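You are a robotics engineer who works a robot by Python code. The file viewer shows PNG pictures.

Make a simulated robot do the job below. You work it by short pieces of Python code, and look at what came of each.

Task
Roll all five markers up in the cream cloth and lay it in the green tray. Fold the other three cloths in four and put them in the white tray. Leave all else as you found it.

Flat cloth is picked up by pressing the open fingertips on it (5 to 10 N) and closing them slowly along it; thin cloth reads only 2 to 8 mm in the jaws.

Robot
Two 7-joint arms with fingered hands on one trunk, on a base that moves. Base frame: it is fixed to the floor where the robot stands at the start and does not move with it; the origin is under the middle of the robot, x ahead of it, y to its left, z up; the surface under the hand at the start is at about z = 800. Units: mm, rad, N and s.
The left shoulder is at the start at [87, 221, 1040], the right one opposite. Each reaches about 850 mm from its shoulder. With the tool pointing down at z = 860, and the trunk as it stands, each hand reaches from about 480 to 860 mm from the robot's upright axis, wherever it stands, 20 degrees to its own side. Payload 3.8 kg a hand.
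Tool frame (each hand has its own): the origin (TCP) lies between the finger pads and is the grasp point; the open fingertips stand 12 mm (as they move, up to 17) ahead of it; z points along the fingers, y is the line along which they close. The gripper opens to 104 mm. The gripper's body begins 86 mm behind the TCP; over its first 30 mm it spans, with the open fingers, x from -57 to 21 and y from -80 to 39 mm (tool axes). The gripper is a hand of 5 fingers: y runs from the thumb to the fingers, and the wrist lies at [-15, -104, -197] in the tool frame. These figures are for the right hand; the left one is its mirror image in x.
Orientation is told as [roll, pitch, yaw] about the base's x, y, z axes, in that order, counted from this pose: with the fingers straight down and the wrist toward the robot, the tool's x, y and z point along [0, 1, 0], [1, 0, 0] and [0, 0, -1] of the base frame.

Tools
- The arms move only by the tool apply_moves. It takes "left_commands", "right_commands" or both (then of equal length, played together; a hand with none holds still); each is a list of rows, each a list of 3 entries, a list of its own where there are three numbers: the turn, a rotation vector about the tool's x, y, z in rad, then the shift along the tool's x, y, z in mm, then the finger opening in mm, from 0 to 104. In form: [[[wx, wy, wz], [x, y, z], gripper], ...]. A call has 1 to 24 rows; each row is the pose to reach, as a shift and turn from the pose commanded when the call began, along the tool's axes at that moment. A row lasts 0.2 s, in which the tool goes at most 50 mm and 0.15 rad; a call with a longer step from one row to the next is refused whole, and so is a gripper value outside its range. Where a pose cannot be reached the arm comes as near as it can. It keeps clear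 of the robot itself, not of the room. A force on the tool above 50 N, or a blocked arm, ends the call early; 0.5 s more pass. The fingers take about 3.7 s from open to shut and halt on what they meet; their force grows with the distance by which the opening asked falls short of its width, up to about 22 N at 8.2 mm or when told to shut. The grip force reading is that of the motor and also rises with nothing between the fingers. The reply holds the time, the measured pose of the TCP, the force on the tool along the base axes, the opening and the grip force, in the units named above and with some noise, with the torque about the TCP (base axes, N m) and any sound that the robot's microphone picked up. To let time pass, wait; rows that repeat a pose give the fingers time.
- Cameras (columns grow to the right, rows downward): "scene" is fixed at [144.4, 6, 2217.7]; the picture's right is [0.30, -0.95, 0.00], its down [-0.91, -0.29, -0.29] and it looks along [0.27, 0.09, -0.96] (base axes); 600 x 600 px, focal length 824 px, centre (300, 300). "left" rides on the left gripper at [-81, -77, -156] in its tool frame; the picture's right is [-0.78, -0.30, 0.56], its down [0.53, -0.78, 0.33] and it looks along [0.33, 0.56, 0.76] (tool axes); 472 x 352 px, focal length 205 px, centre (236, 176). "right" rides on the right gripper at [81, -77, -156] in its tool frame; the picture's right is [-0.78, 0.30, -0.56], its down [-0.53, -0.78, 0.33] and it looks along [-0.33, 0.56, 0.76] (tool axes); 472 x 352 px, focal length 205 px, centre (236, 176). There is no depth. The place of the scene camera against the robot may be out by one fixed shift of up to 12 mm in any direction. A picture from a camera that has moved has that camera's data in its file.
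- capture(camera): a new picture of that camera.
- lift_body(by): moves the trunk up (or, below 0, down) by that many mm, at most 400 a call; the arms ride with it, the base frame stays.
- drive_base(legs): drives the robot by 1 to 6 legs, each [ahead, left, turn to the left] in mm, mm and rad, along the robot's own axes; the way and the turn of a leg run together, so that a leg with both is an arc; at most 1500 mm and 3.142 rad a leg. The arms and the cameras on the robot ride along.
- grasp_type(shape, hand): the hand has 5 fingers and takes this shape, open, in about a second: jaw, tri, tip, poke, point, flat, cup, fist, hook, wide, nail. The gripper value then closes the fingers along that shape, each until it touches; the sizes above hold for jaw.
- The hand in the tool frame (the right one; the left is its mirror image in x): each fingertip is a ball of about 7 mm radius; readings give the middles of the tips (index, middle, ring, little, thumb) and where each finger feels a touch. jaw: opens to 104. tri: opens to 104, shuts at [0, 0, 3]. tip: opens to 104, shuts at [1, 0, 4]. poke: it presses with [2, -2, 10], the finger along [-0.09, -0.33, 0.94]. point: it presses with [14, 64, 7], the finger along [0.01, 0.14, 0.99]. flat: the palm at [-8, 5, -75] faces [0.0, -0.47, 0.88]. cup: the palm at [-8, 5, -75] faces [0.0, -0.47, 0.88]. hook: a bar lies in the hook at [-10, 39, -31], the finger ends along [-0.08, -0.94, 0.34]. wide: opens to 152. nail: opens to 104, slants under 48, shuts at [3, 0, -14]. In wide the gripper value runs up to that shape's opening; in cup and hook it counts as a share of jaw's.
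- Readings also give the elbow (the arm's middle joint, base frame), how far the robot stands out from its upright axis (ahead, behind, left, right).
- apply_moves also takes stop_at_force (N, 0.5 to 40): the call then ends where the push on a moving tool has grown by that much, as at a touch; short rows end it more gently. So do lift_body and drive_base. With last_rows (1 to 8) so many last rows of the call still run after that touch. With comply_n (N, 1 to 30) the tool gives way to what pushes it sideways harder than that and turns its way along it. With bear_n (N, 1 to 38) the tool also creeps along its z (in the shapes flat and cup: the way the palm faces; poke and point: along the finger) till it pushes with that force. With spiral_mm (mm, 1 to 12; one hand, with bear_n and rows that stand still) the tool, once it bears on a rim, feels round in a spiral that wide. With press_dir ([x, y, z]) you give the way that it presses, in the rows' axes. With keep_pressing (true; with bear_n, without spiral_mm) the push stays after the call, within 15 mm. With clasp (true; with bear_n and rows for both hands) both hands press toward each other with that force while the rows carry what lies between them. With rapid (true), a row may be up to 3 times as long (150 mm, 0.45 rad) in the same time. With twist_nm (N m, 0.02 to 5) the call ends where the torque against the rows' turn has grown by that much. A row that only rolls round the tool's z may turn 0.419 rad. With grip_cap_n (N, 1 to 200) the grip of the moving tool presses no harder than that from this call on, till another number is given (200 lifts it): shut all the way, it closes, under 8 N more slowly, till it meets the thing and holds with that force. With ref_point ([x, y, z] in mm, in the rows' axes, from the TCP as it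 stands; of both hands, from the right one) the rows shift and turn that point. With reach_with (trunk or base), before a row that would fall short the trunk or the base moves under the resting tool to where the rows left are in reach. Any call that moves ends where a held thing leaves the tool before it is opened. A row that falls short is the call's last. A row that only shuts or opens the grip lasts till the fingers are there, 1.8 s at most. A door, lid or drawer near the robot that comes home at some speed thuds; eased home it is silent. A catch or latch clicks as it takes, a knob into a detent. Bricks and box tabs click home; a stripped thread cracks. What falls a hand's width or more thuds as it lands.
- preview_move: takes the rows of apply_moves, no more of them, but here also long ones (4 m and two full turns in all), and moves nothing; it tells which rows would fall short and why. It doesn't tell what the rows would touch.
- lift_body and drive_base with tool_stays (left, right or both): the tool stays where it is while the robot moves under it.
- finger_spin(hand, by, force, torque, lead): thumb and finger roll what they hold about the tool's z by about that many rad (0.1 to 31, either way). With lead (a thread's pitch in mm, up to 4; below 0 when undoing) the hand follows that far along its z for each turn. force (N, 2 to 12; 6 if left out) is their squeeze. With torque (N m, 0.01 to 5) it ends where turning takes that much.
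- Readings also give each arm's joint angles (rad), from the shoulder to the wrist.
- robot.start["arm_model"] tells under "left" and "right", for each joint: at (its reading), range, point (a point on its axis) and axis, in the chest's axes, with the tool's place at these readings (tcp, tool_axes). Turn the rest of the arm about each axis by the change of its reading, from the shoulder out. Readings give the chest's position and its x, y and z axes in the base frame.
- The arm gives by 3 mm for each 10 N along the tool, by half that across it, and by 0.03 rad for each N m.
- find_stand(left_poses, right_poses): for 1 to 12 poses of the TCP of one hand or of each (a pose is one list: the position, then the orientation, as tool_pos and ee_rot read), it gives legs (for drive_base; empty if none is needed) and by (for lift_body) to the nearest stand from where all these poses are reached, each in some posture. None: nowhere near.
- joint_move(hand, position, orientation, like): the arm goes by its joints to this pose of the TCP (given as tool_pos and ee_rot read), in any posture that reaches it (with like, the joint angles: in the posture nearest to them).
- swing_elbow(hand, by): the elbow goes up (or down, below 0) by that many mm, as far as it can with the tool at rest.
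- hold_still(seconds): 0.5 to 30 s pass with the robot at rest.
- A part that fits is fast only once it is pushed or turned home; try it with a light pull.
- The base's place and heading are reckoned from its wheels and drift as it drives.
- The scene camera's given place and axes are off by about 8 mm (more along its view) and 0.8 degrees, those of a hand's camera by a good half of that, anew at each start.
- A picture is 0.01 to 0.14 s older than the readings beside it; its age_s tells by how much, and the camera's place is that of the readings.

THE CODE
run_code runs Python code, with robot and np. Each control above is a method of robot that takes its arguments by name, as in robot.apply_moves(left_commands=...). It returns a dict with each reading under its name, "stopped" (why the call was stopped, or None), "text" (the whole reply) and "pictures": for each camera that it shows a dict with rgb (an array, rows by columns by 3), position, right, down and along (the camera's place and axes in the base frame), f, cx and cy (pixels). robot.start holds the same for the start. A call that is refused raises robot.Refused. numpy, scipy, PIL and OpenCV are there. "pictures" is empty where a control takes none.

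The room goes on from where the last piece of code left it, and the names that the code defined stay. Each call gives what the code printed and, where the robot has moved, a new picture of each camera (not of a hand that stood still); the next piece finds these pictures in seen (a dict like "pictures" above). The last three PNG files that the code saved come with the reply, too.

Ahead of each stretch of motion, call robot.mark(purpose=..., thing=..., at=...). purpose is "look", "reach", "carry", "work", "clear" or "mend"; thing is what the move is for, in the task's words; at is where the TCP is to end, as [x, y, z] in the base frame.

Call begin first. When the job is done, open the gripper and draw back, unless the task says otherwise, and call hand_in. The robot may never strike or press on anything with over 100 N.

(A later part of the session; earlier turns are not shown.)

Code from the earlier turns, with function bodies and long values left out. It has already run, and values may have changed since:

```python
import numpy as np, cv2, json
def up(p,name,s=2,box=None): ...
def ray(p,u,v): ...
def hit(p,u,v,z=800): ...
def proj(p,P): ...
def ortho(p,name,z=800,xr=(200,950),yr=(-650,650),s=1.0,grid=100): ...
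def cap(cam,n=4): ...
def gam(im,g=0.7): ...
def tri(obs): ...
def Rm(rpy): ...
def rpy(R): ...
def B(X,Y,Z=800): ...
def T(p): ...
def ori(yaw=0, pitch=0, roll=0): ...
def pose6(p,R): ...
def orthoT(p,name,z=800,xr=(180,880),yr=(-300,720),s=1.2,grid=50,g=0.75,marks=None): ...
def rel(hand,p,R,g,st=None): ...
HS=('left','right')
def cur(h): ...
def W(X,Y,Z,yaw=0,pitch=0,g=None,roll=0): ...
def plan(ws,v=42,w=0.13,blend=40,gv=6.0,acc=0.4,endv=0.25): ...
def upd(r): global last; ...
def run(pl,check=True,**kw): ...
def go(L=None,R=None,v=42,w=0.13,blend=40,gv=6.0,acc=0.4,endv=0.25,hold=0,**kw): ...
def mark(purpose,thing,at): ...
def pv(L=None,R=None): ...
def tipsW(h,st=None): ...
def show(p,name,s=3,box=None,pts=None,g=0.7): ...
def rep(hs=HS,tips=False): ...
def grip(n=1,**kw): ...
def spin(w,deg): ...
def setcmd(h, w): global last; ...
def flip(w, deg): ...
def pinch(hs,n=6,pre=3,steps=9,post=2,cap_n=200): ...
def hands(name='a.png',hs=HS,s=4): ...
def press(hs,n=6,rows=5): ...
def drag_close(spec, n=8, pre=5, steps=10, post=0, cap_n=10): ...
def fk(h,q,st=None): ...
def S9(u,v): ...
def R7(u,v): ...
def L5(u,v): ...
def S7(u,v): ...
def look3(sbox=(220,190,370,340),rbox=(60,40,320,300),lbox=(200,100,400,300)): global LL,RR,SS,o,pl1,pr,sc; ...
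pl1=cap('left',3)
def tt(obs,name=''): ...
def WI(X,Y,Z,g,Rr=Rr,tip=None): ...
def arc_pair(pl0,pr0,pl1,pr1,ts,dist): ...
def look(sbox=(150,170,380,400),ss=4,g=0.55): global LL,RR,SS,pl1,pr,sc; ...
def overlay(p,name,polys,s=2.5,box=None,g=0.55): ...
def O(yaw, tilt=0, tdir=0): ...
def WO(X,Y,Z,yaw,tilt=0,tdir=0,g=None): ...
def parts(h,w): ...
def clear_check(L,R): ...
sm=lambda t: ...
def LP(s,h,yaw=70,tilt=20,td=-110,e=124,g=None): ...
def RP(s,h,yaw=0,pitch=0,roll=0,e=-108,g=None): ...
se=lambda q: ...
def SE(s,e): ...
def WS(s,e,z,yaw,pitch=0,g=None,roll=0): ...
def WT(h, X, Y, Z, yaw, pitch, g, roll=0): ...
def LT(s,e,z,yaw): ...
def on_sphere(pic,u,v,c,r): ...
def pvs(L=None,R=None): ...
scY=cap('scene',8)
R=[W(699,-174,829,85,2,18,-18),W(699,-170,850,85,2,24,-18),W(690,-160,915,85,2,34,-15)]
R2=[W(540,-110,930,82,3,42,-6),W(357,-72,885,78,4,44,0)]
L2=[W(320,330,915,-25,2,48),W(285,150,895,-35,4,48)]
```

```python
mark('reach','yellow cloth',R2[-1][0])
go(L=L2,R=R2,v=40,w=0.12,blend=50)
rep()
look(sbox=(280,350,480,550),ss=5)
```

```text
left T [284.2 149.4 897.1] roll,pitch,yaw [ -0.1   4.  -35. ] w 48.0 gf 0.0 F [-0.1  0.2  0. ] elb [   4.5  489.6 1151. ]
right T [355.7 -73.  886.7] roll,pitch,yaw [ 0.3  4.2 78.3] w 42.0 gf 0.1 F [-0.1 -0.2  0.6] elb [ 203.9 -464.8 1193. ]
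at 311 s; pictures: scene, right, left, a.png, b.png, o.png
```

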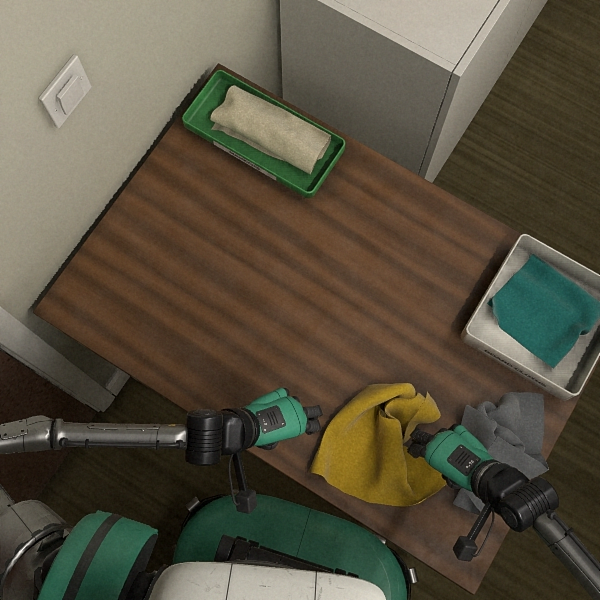

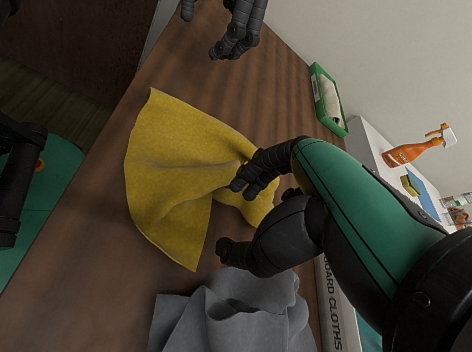

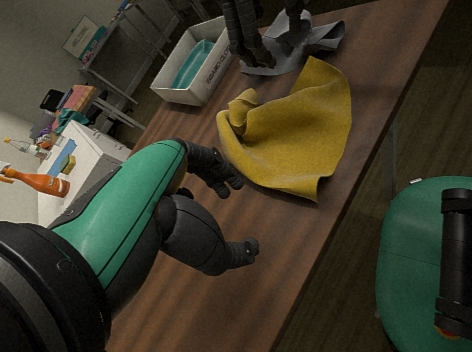

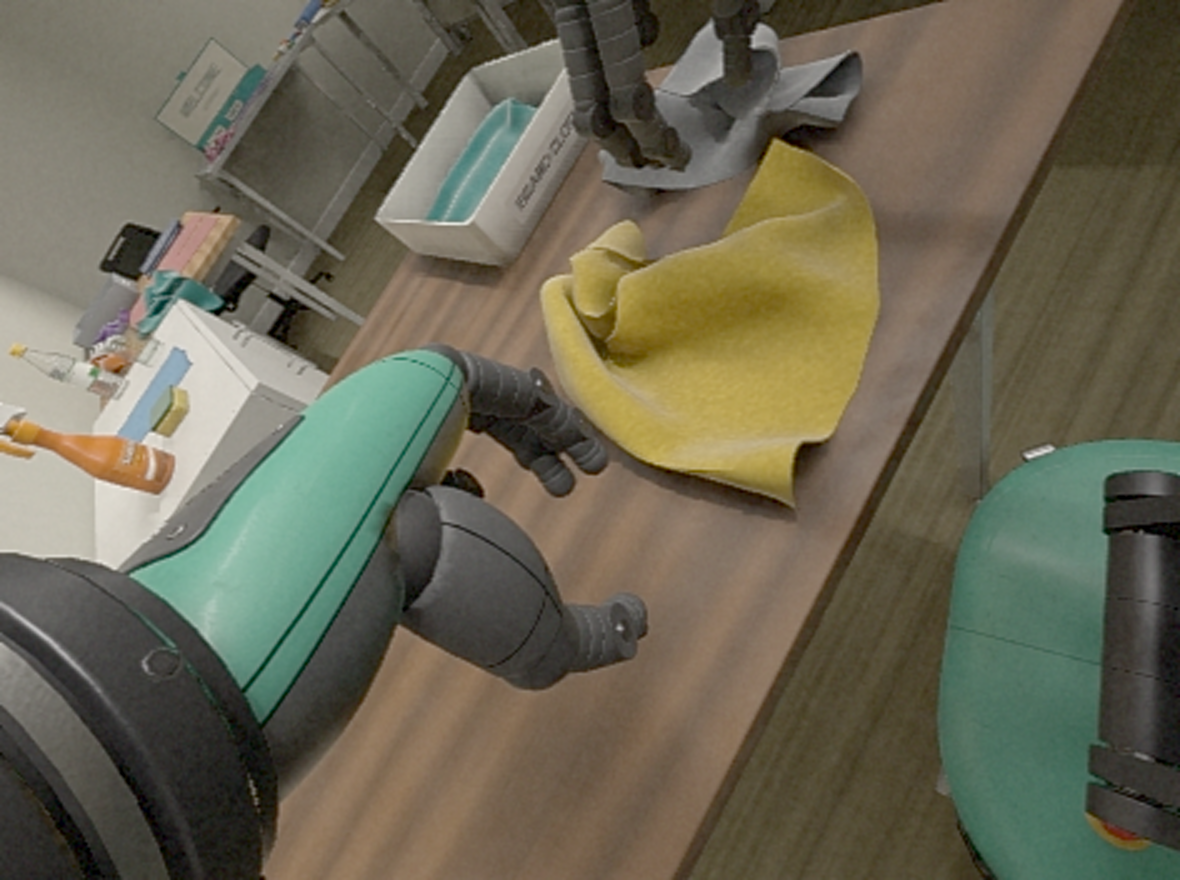

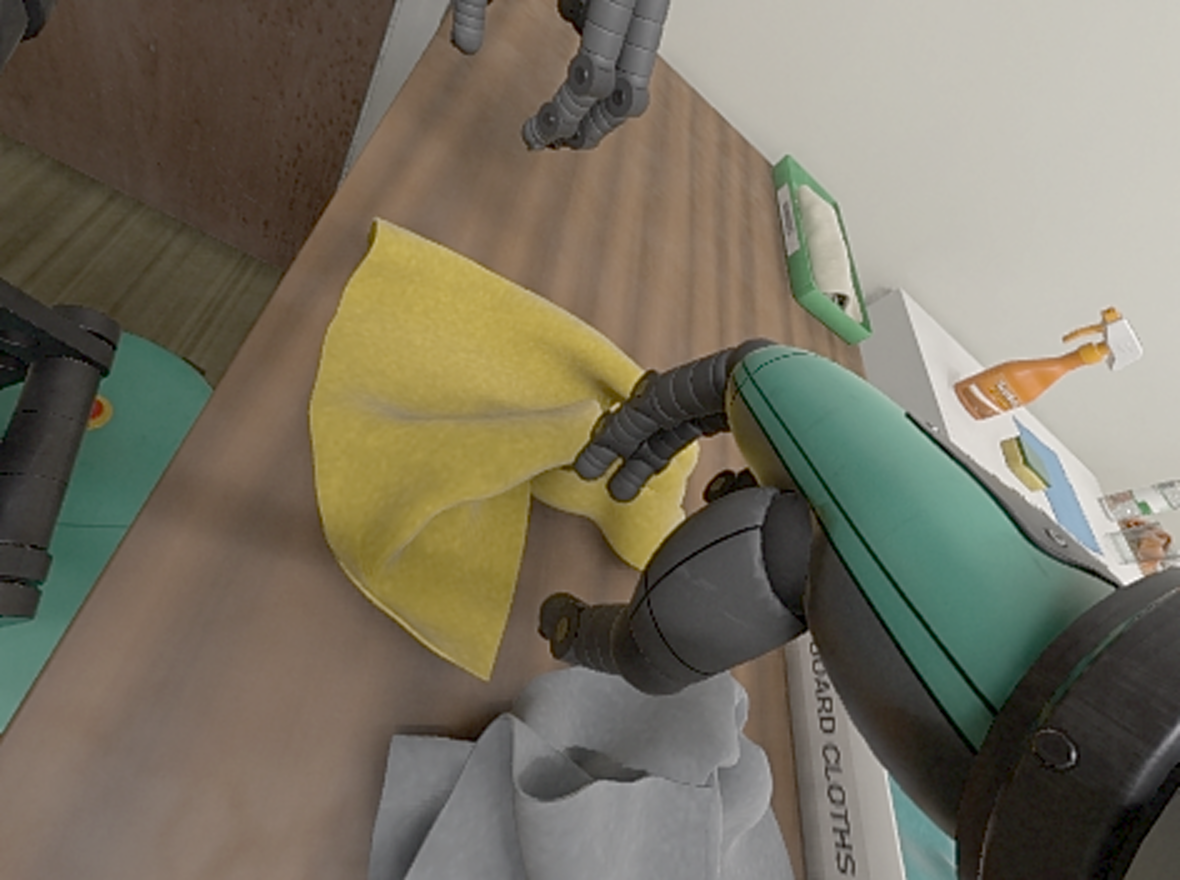

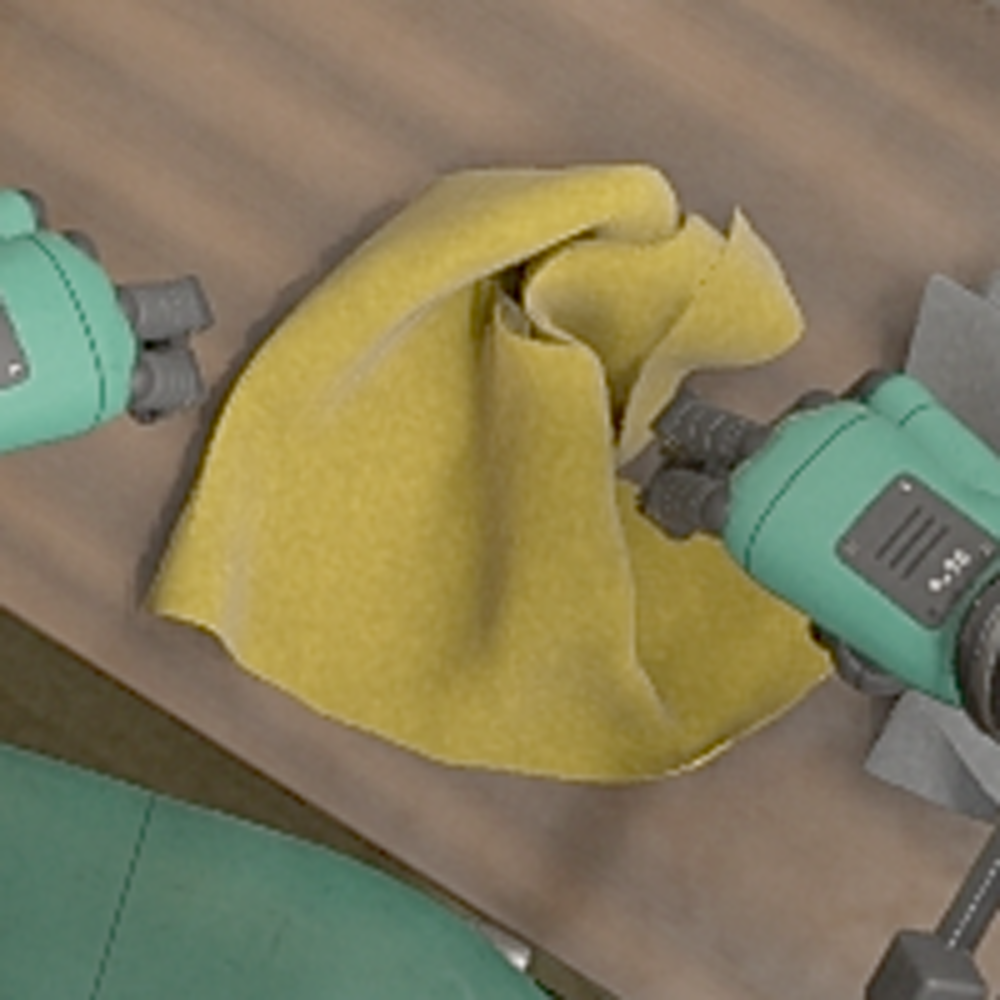

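```python
show(pl1,'a.png',8,(220,120,360,230),None,g=0.55)
show(cap('scene',6),'o.png',7,(470,230,600,390),None,g=0.55)
tt([LL(795,507),SS(143,606)],'Y2 tip'); tt([LL(798,445),RR(376,219),SS(175,617)],'arch top'); tt([LL(828,440),SS(240,665)],'arch foot')
tt([LL(776,139),RR(489,681)],'Y1')
for u,v in ((795,507),(740,488),(680,472),(620,445)): print(T(hit(*LL(u,v),803)))
print('right view',[T(hit(*RR(u,v),799))[:2] for u,v in ((489,681),(530,485),(420,635),(350,575),(390,565),(440,510))])
```

```text
Y2 tip [249.4  96.2 827.3] [array([ 2.8, -1.5]), array([-0.8, -1.8])]
arch top [250.3  77.7 838.4] [array([6.1, 4.2]), array([ 5.9, -0.9]), array([2.7, 1. ])]
arch foot [252.7  59.7 816.8] [array([ 4.3, -1.5]), array([-0.6, -2.8])]
Y1 [ 365.3 -115.9  817. ] [array([4.7, 0. ]), array([ 6.6, -1.5])]
[260.6  95.1 803. ]
[290.   97.3 803. ]
[326.5 102.7 803. ]
[375.  102.8 803. ]
right view [array([ 366.1, -116.4]), array([369.5, -14.6]), array([ 329.8, -103.3]), array([294. , -85.8]), array([308.6, -77.5]), array([323.8, -45.5])]
at 311 s; pictures: a.png, o.png
```

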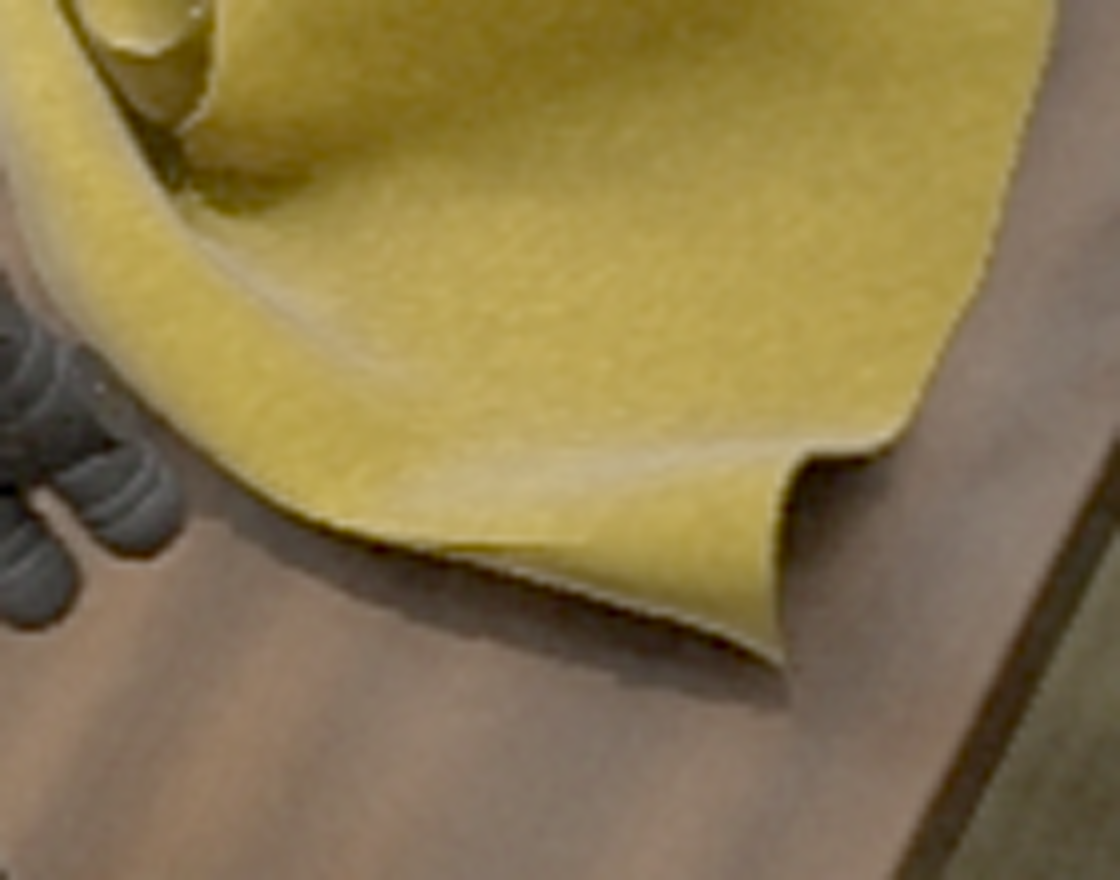

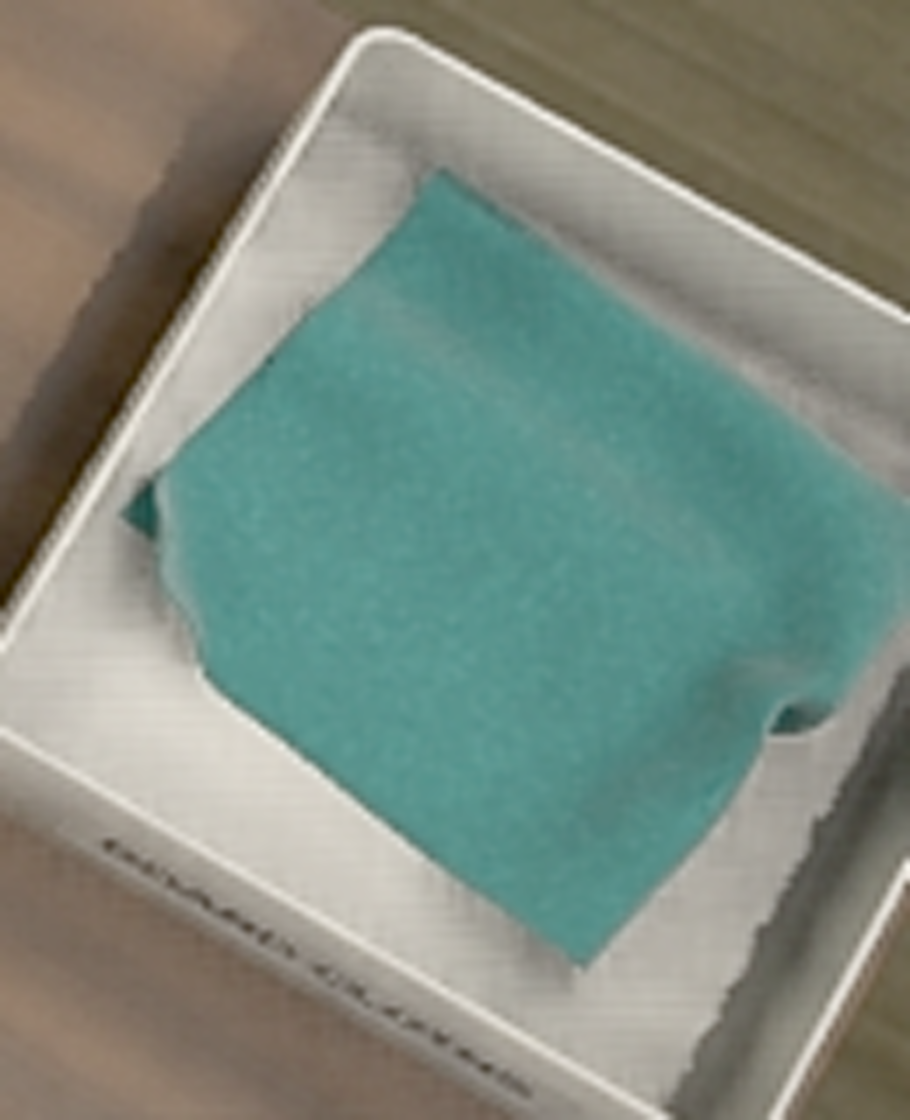

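```python
L=[W(293,72,862,-40,4,50),W(295,63,819,-40,4,50)]
R=[W(356,-71,855,78,4,45),W(356,-70,816,78,4,45)]
clear_check(L,R); print(pvs(L,R))
mark('reach','yellow cloth',R[-1][0])
go(L=L,R=R,v=20,w=0.1,blend=20)
rep()
o=hands('a.png')
```

```text
span 156 cam-cam 223 Lcam-Rhand 268 Rcam-Lhand 253 wrists 373
span 146 cam-cam 213 Lcam-Rhand 259 Rcam-Lhand 246 wrists 363
every row is in reach
left T [295.3  63.4 818.5] roll,pitch,yaw [  0.    3.8 -39.9] w 49.2 gf 0.1 F [0.  0.  0.4] elb [  55.9  430.7 1075.9]
right T [356.2 -70.8 815.7] roll,pitch,yaw [ 0.   3.8 77.9] w 42.6 gf 0.1 F [0.2 0.1 0.6] elb [ 213.2 -448.7 1158. ]
at 313 s; pictures: scene, right, left, a.png
```

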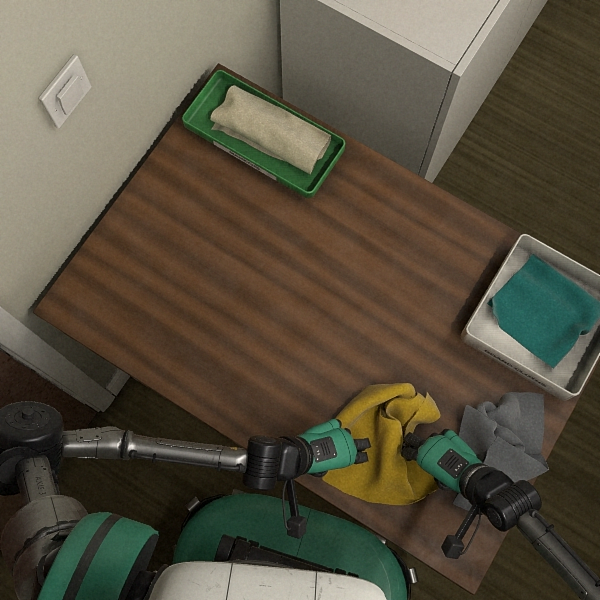

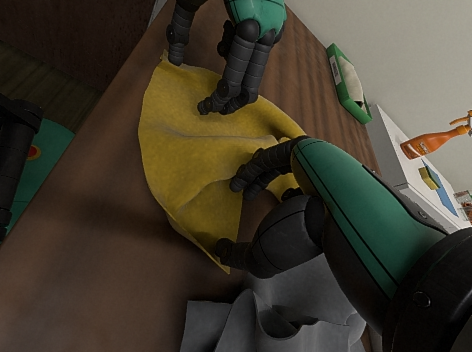

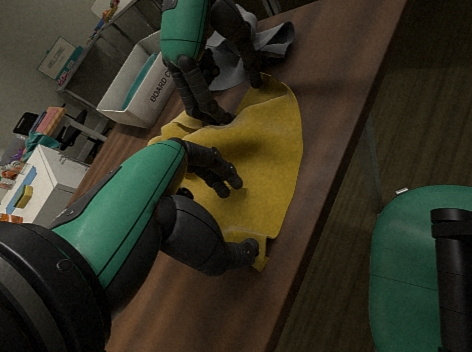

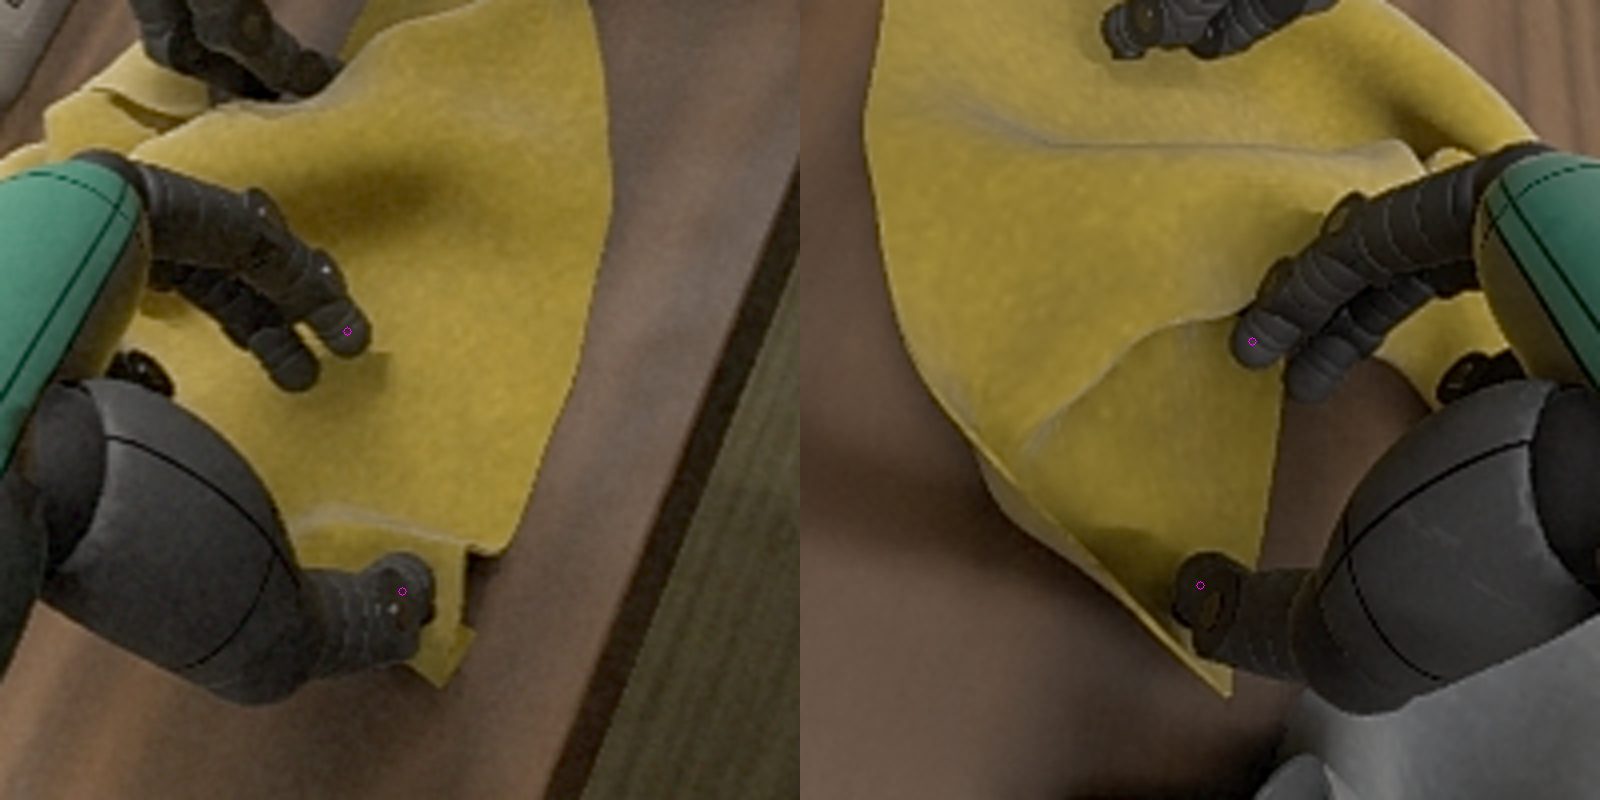

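```python
drag_close({'left':(0,8),'right':(0,10)},n=8,pre=5,steps=14,post=3,cap_n=12)
rep(HS,True)
o=hands('a.png')
```

```text
left T [301.7  56.3 812.3] roll,pitch,yaw [  0.    4.3 -40. ] w 8.7 gf 11.8 F [-1.7  0.7  8.1] elb [  61.   423.6 1070.1]
  tips [[-8.6, 11.4, 3.9], [8.9, 10.4, 1.7], [25.2, -6.1, -64.6], [37.4, -6.1, -70.0], [-1.6, -4.0, 1.1]] []
right T [358.2 -59.7 810.3] roll,pitch,yaw [-0.2  4.  77.9] w 7.5 gf 11.7 F [-0.2 -1.   7.9] elb [ 217.5 -441.6 1148.1]
  tips [[8.1, 9.1, 2.9], [-9.1, 7.4, 2.4], [-25.2, -3.8, -65.8], [-36.9, -5.6, -69.6], [1.0, -5.9, 1.1]] []
at 322 s; pictures: scene, right, left, a.png
```

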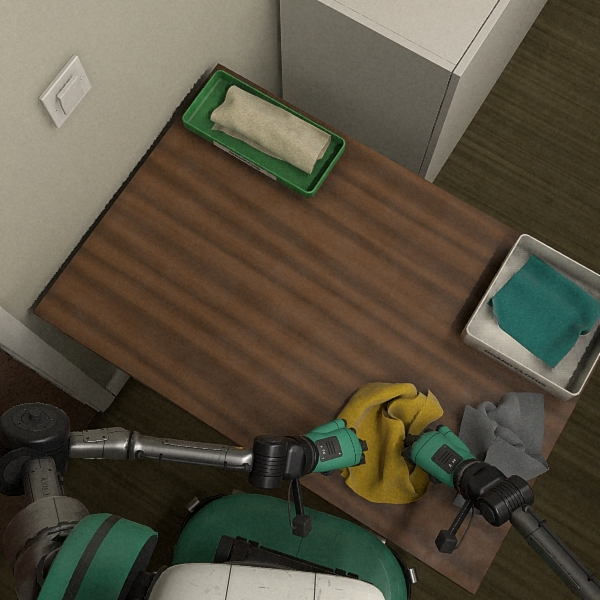

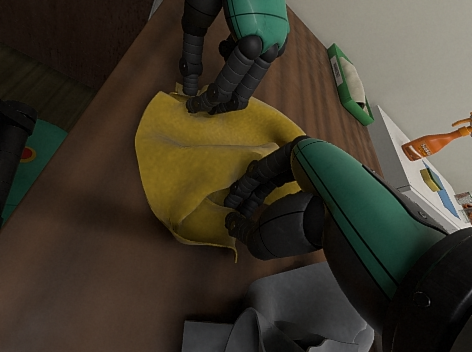

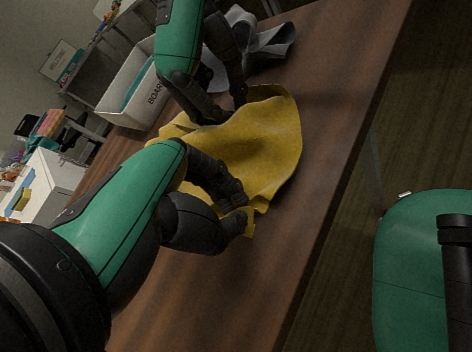

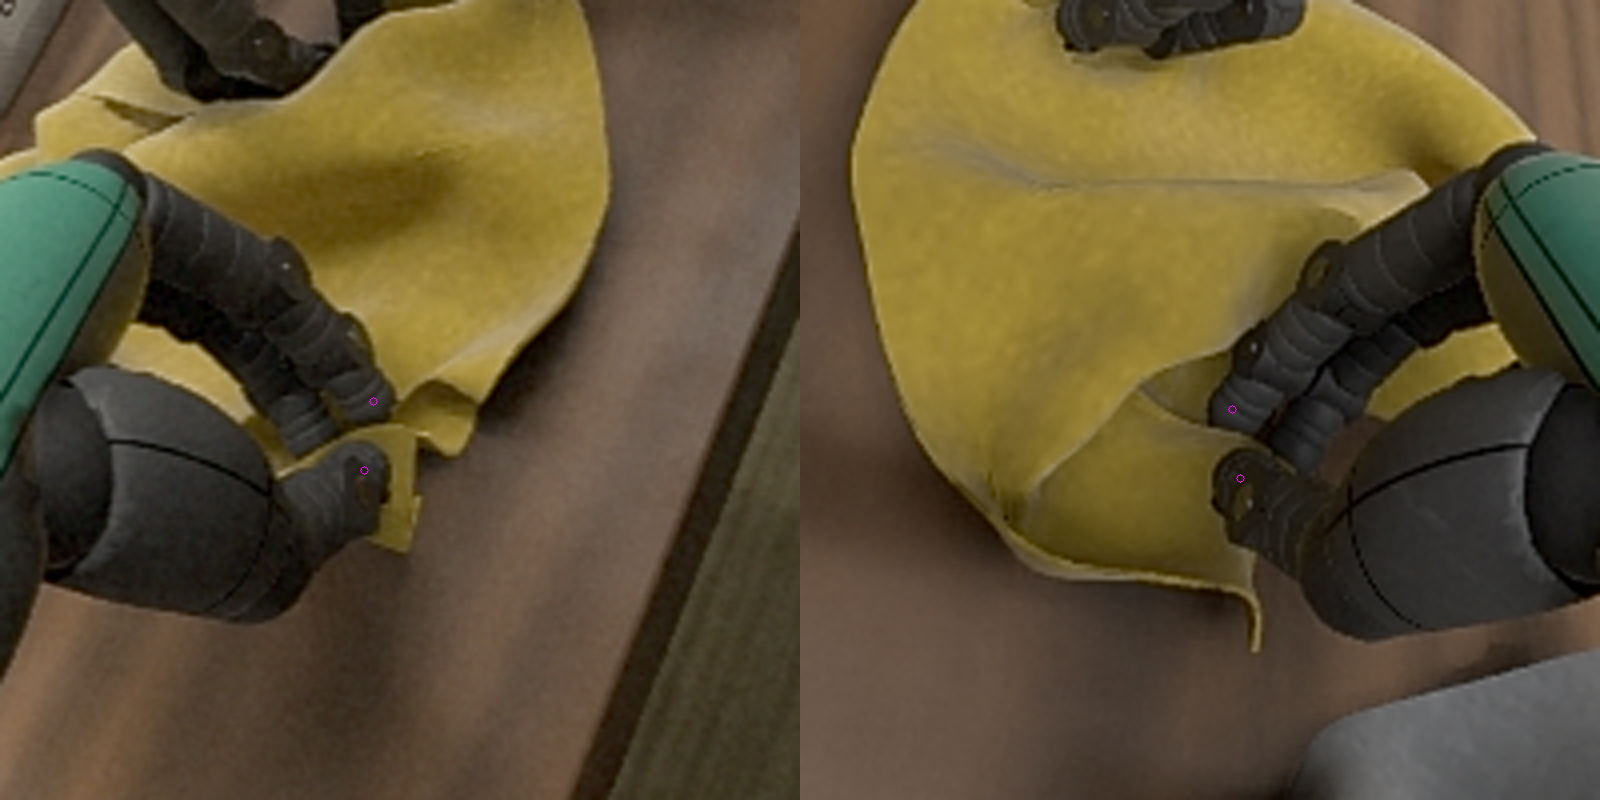

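```python
ang=np.radians(90); e_=np.array([np.cos(ang),np.sin(ang)]); n_=np.array([np.sin(ang),-np.cos(ang)])
M0=np.array([365.,230.])
def LQ(s,h,e=100,yaw=-35,pitch=0,g=None,roll=0): p=SE(s,e); return W(p[0],p[1],802+h,yaw,pitch,g,roll)
def RQ(s,h,e=-100,yaw=30,pitch=0,g=None,roll=0): p=SE(s,e); return W(p[0],p[1],797+h,yaw,pitch,g,roll)
L=[W(303,62,850,-40,4),W(305,150,965,-38,-4),LQ(-60,305,100,-35,-15)]
R=[W(355,-62,845,75,4),W(330,-12,945,55,-4),RQ(-60,280,-100,30,-15)]
L3=[LQ(20,240,110,-35,-12),LQ(165,117,110,-35,0),LQ(60,90,110,-35,2),LQ(-10,20,110,-35,4),LQ(-40,60,130,-35,4)]
R3=[RQ(20,215,-110,30,-12),RQ(165,92,-110,30,0),RQ(70,70,-110,30,2),RQ(15,20,-110,30,4),RQ(-20,60,-130,30,4)]
clear_check(L+L3,R+R3); print(pvs(L+L3,R+R3))
```

```text
span 135 cam-cam 195 Lcam-Rhand 247 Rcam-Lhand 233 wrists 348
span 165 cam-cam 149 Lcam-Rhand 222 Rcam-Lhand 212 wrists 316
span 202 cam-cam 104 Lcam-Rhand 191 Rcam-Lhand 178 wrists 280
span 222 cam-cam 133 Lcam-Rhand 219 Rcam-Lhand 205 wrists 312
span 222 cam-cam 169 Lcam-Rhand 253 Rcam-Lhand 235 wrists 358
span 222 cam-cam 174 Lcam-Rhand 260 Rcam-Lhand 237 wrists 365
span 221 cam-cam 180 Lcam-Rhand 265 Rcam-Lhand 243 wrists 372
span 261 cam-cam 219 Lcam-Rhand 300 Rcam-Lhand 281 wrists 412
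every row is in reach
at 322 s; pictures: scene
```

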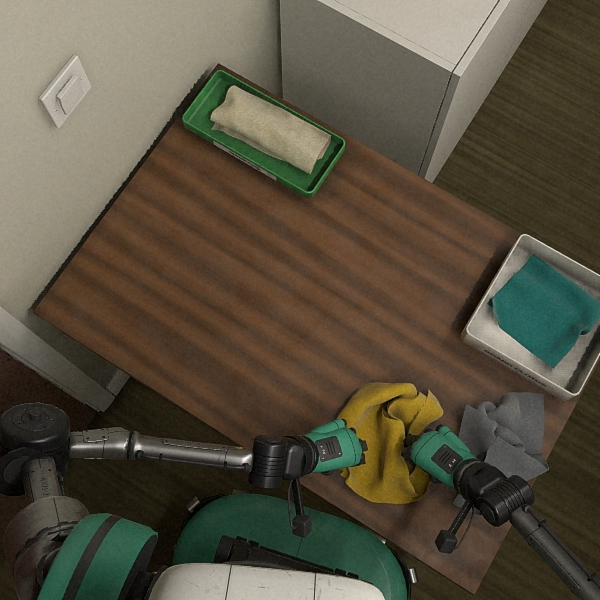

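```python
L=[W(303,62,850,-40,4),W(305,150,965,-39,-3),LQ(-60,305,100,-38,-11)]
R=[W(355,-62,845,75,4),W(330,-12,945,55,-3),RQ(-60,280,-100,32,-11)]
mark('work','yellow cloth',R[-1][0])
go(L=L,R=R,v=24,w=0.1,blend=30)
rep(HS,True)
```

```text
left T [ 306.6  330.4 1103.9] roll,pitch,yaw [ -0.2 -11.4 -38.2] w 5.7 gf 12.7 F [-0.3 -0.2  0.1] elb [ -27.3  512.5 1247. ]
  tips [[-7.5, 11.1, 4.6], [9.6, 9.2, 2.7], [25.2, -6.1, -64.6], [37.4, -6.1, -70.0], [-0.5, -5.2, 0.7]] []
right T [ 306.2  130.4 1073.9] roll,pitch,yaw [  0.  -11.4  32.2] w 5.1 gf 12.2 F [ 0.3 -0.3 -0.4] elb [ 356.5 -208.4 1170.9]
  tips [[8.2, 8.9, 4.6], [-9.1, 7.4, 2.4], [-25.2, -3.8, -65.8], [-36.9, -5.6, -69.6], [0.1, -5.9, 1.2]] []
at 326 s; pictures: scene, right, left
```

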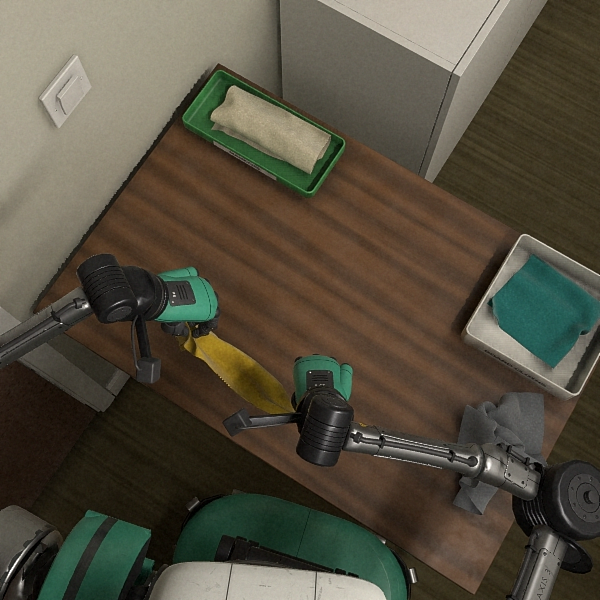

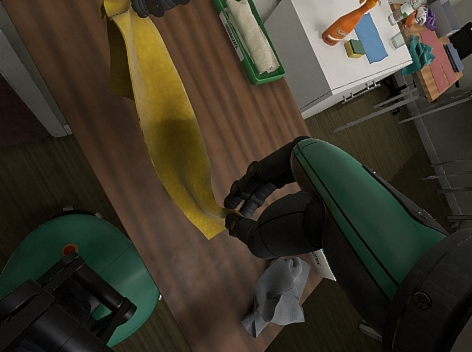

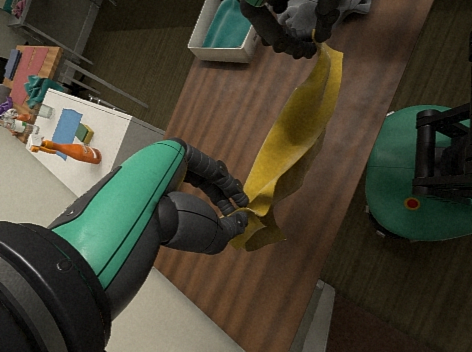

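```python
look(sbox=(130,260,410,500),ss=4)
```

```text
at 330 s; pictures: a.png, b.png, o.png
```

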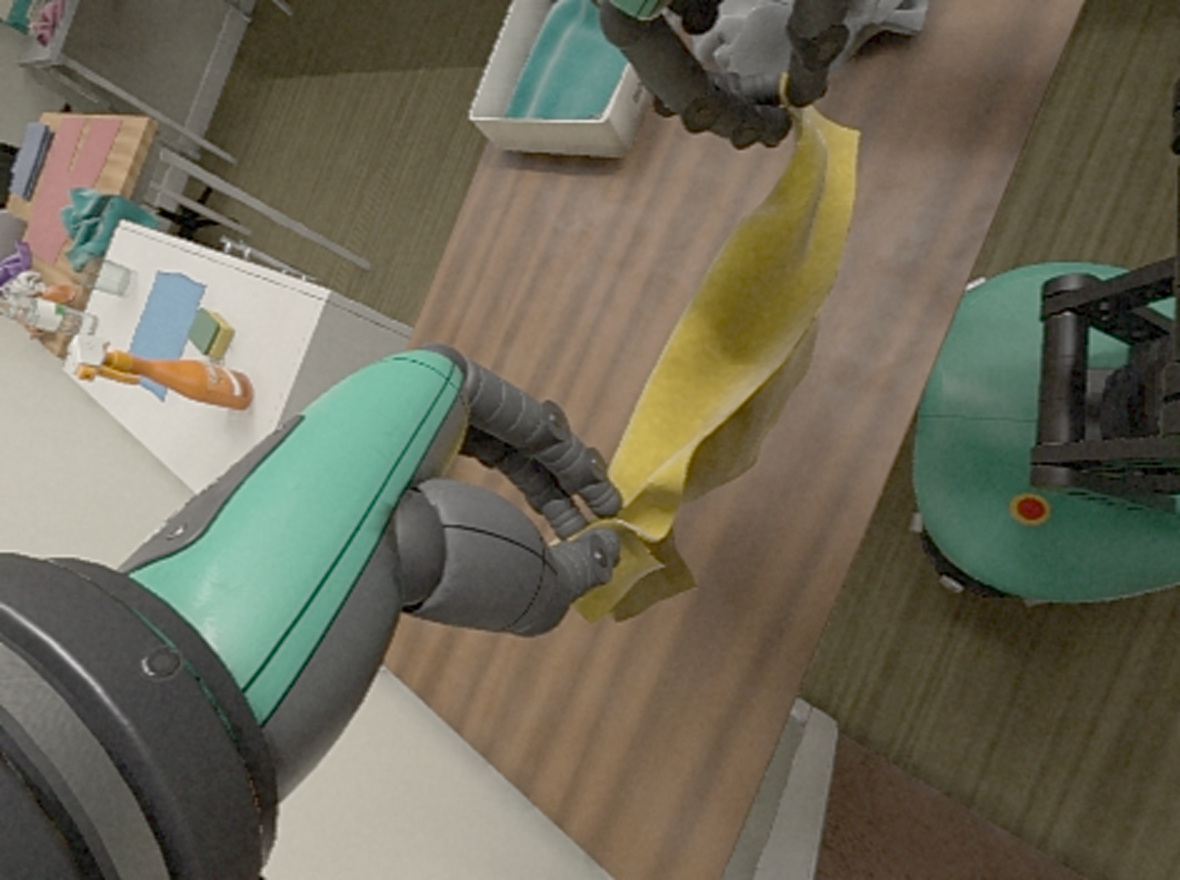

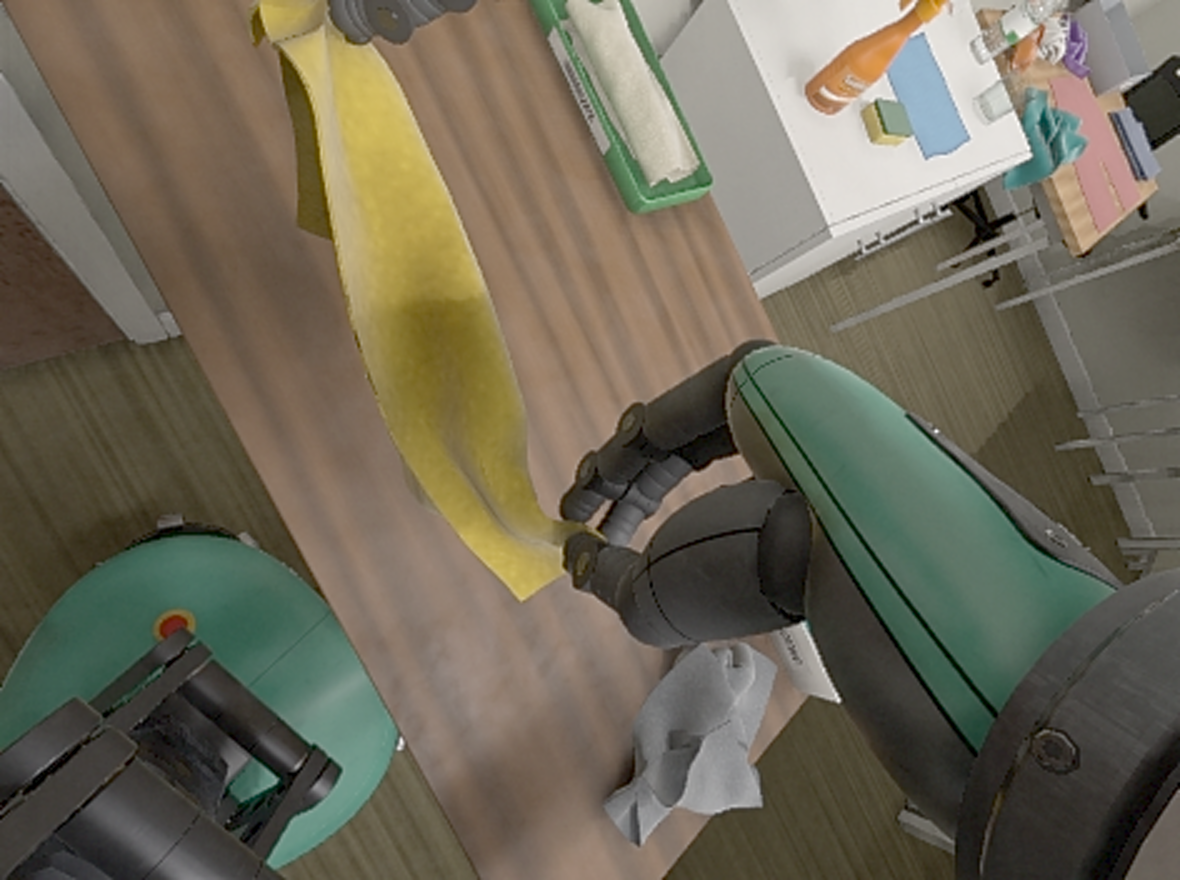

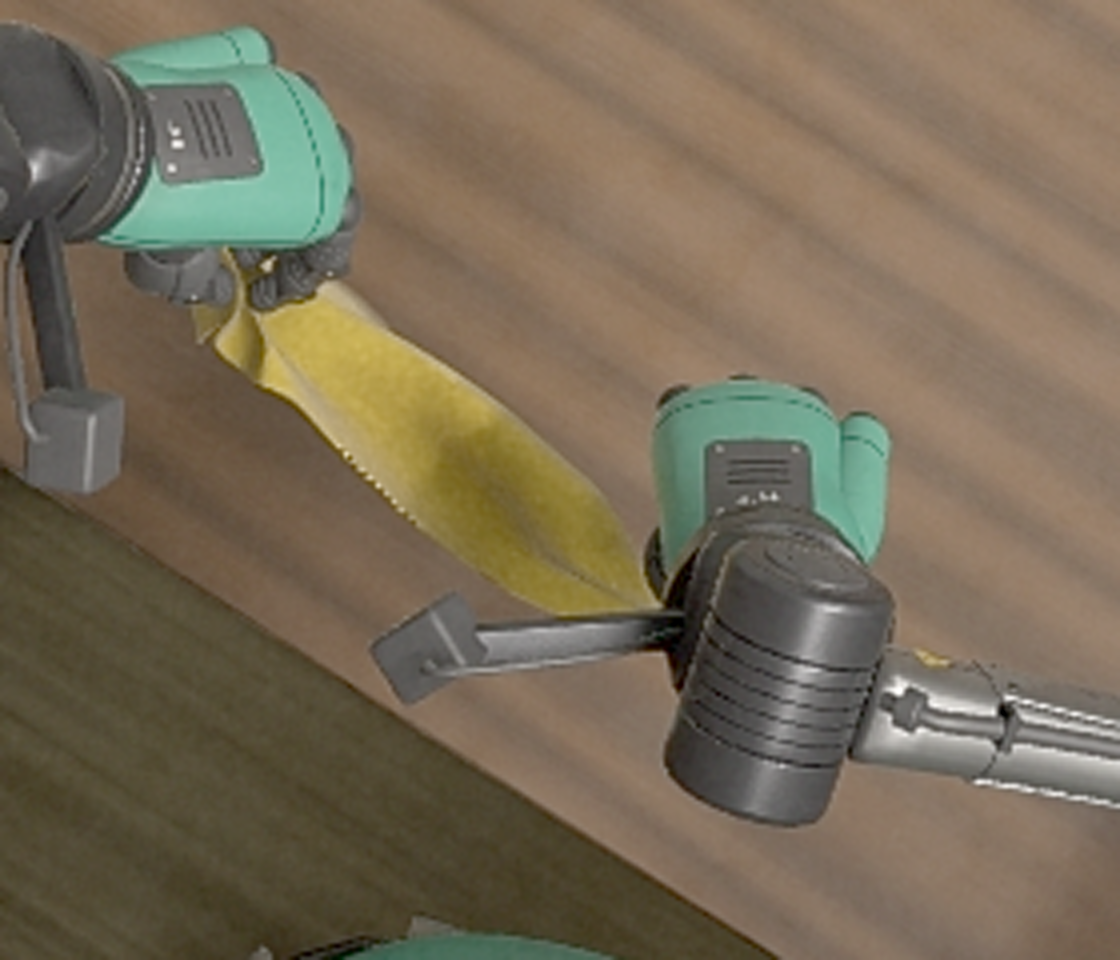

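```python
tt([LL(697,587),RR(298,228)],'bottom left'); tt([LL(859,132),RR(522,601)],'right tip'); tt([LL(590,622),SS(200,345)],'left tip?'); tt([LL(665,567),SS(200,345),RR(255,47)],'left kink')
for z in (820,850): print(z,T(hit(*SS(930,657),z)),T(hit(*LL(757,462),z)),T(hit(*LL(815,330),z)),T(hit(*LL(615,622),z)),T(hit(*RR(420,503),z)))
show(pl1,'a.png',8,(210,170,310,270),None,g=0.55)
```

```text
bottom left [324.9 383.  844.1] [array([2.6, 1.1]), array([ 3. , -1.1])]
right tip [ 293.3  106.9 1013.5] [array([2.6, 0.5]), array([ 2.5, -1.4])]
left tip? [ 261.2  313.9 1190.7] [array([  3.5, -28.7]), array([-9.3, -1.9])]
left kink [ 285.5  335.9 1059.5] [array([5.8, 1.2]), array([ 1.4, -2.3]), array([ 1.5, -2.9])]
820 [363.1  57.6 820. ] [328.6 267.8 820. ] [324.5 144.8 820. ] [395.2 453.7 820. ] [309.6 162.  820. ]
850 [358.2  57.3 850. ] [321.6 269.6 850. ] [317.7 154.8 850. ] [383.8 443.2 850. ] [303.5 163.  850. ]
at 330 s; pictures: a.png
```

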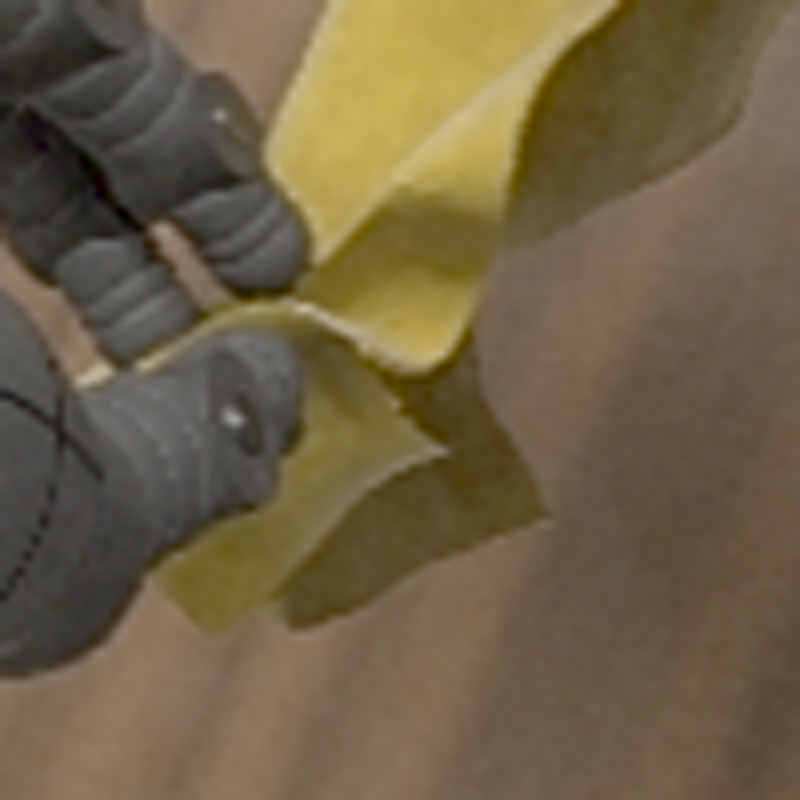

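```python
def LO(s,h,e,yaw=-36,tilt=0,g=None): p=SE(s,e); return WO(p[0],p[1],802+h,yaw,tilt,np.degrees(ang)+90,g)
def RO(s,h,e,yaw=32,tilt=0,g=None): p=SE(s,e); return WO(p[0],p[1],797+h,yaw,tilt,np.degrees(ang)+90,g)
L=[LO(-45,280,107,tilt=12),LO(-20,258,107,tilt=12),LO(25,240,107,tilt=12),LO(85,190,107,tilt=12),LO(140,138,107,tilt=12)]
R=[RO(-45,255,-107,tilt=12),RO(-20,233,-107,tilt=12),RO(25,215,-107,tilt=12),RO(85,165,-107,tilt=12),RO(140,113,-107,tilt=12)]
clear_check(L[:2],R[:2]); print(pvs(L,R))
mark('work','yellow cloth',R[-1][0])
go(L=L,R=R,v=17,w=0.1,blend=25)
rep()
look(sbox=(130,260,410,500),ss=4)
```

```text
span 216 cam-cam 169 Lcam-Rhand 253 Rcam-Lhand 232 wrists 356
span 216 cam-cam 169 Lcam-Rhand 253 Rcam-Lhand 232 wrists 356
every row is in reach
left T [506.  337.9 940.4] roll,pitch,yaw [ -7.2  -9.3 -36.7] w 5.7 gf 12.2 F [-0.1 -0.3  0. ] elb [ 143.3  434.6 1169.1]
right T [505.6 122.2 909.4] roll,pitch,yaw [  6.2 -10.2  32.5] w 5.1 gf 11.9 F [-0.1 -0.   0. ] elb [ 335.3 -246.7 1127.1]
at 334 s; pictures: scene, right, left, a.png, b.png, o.png
```

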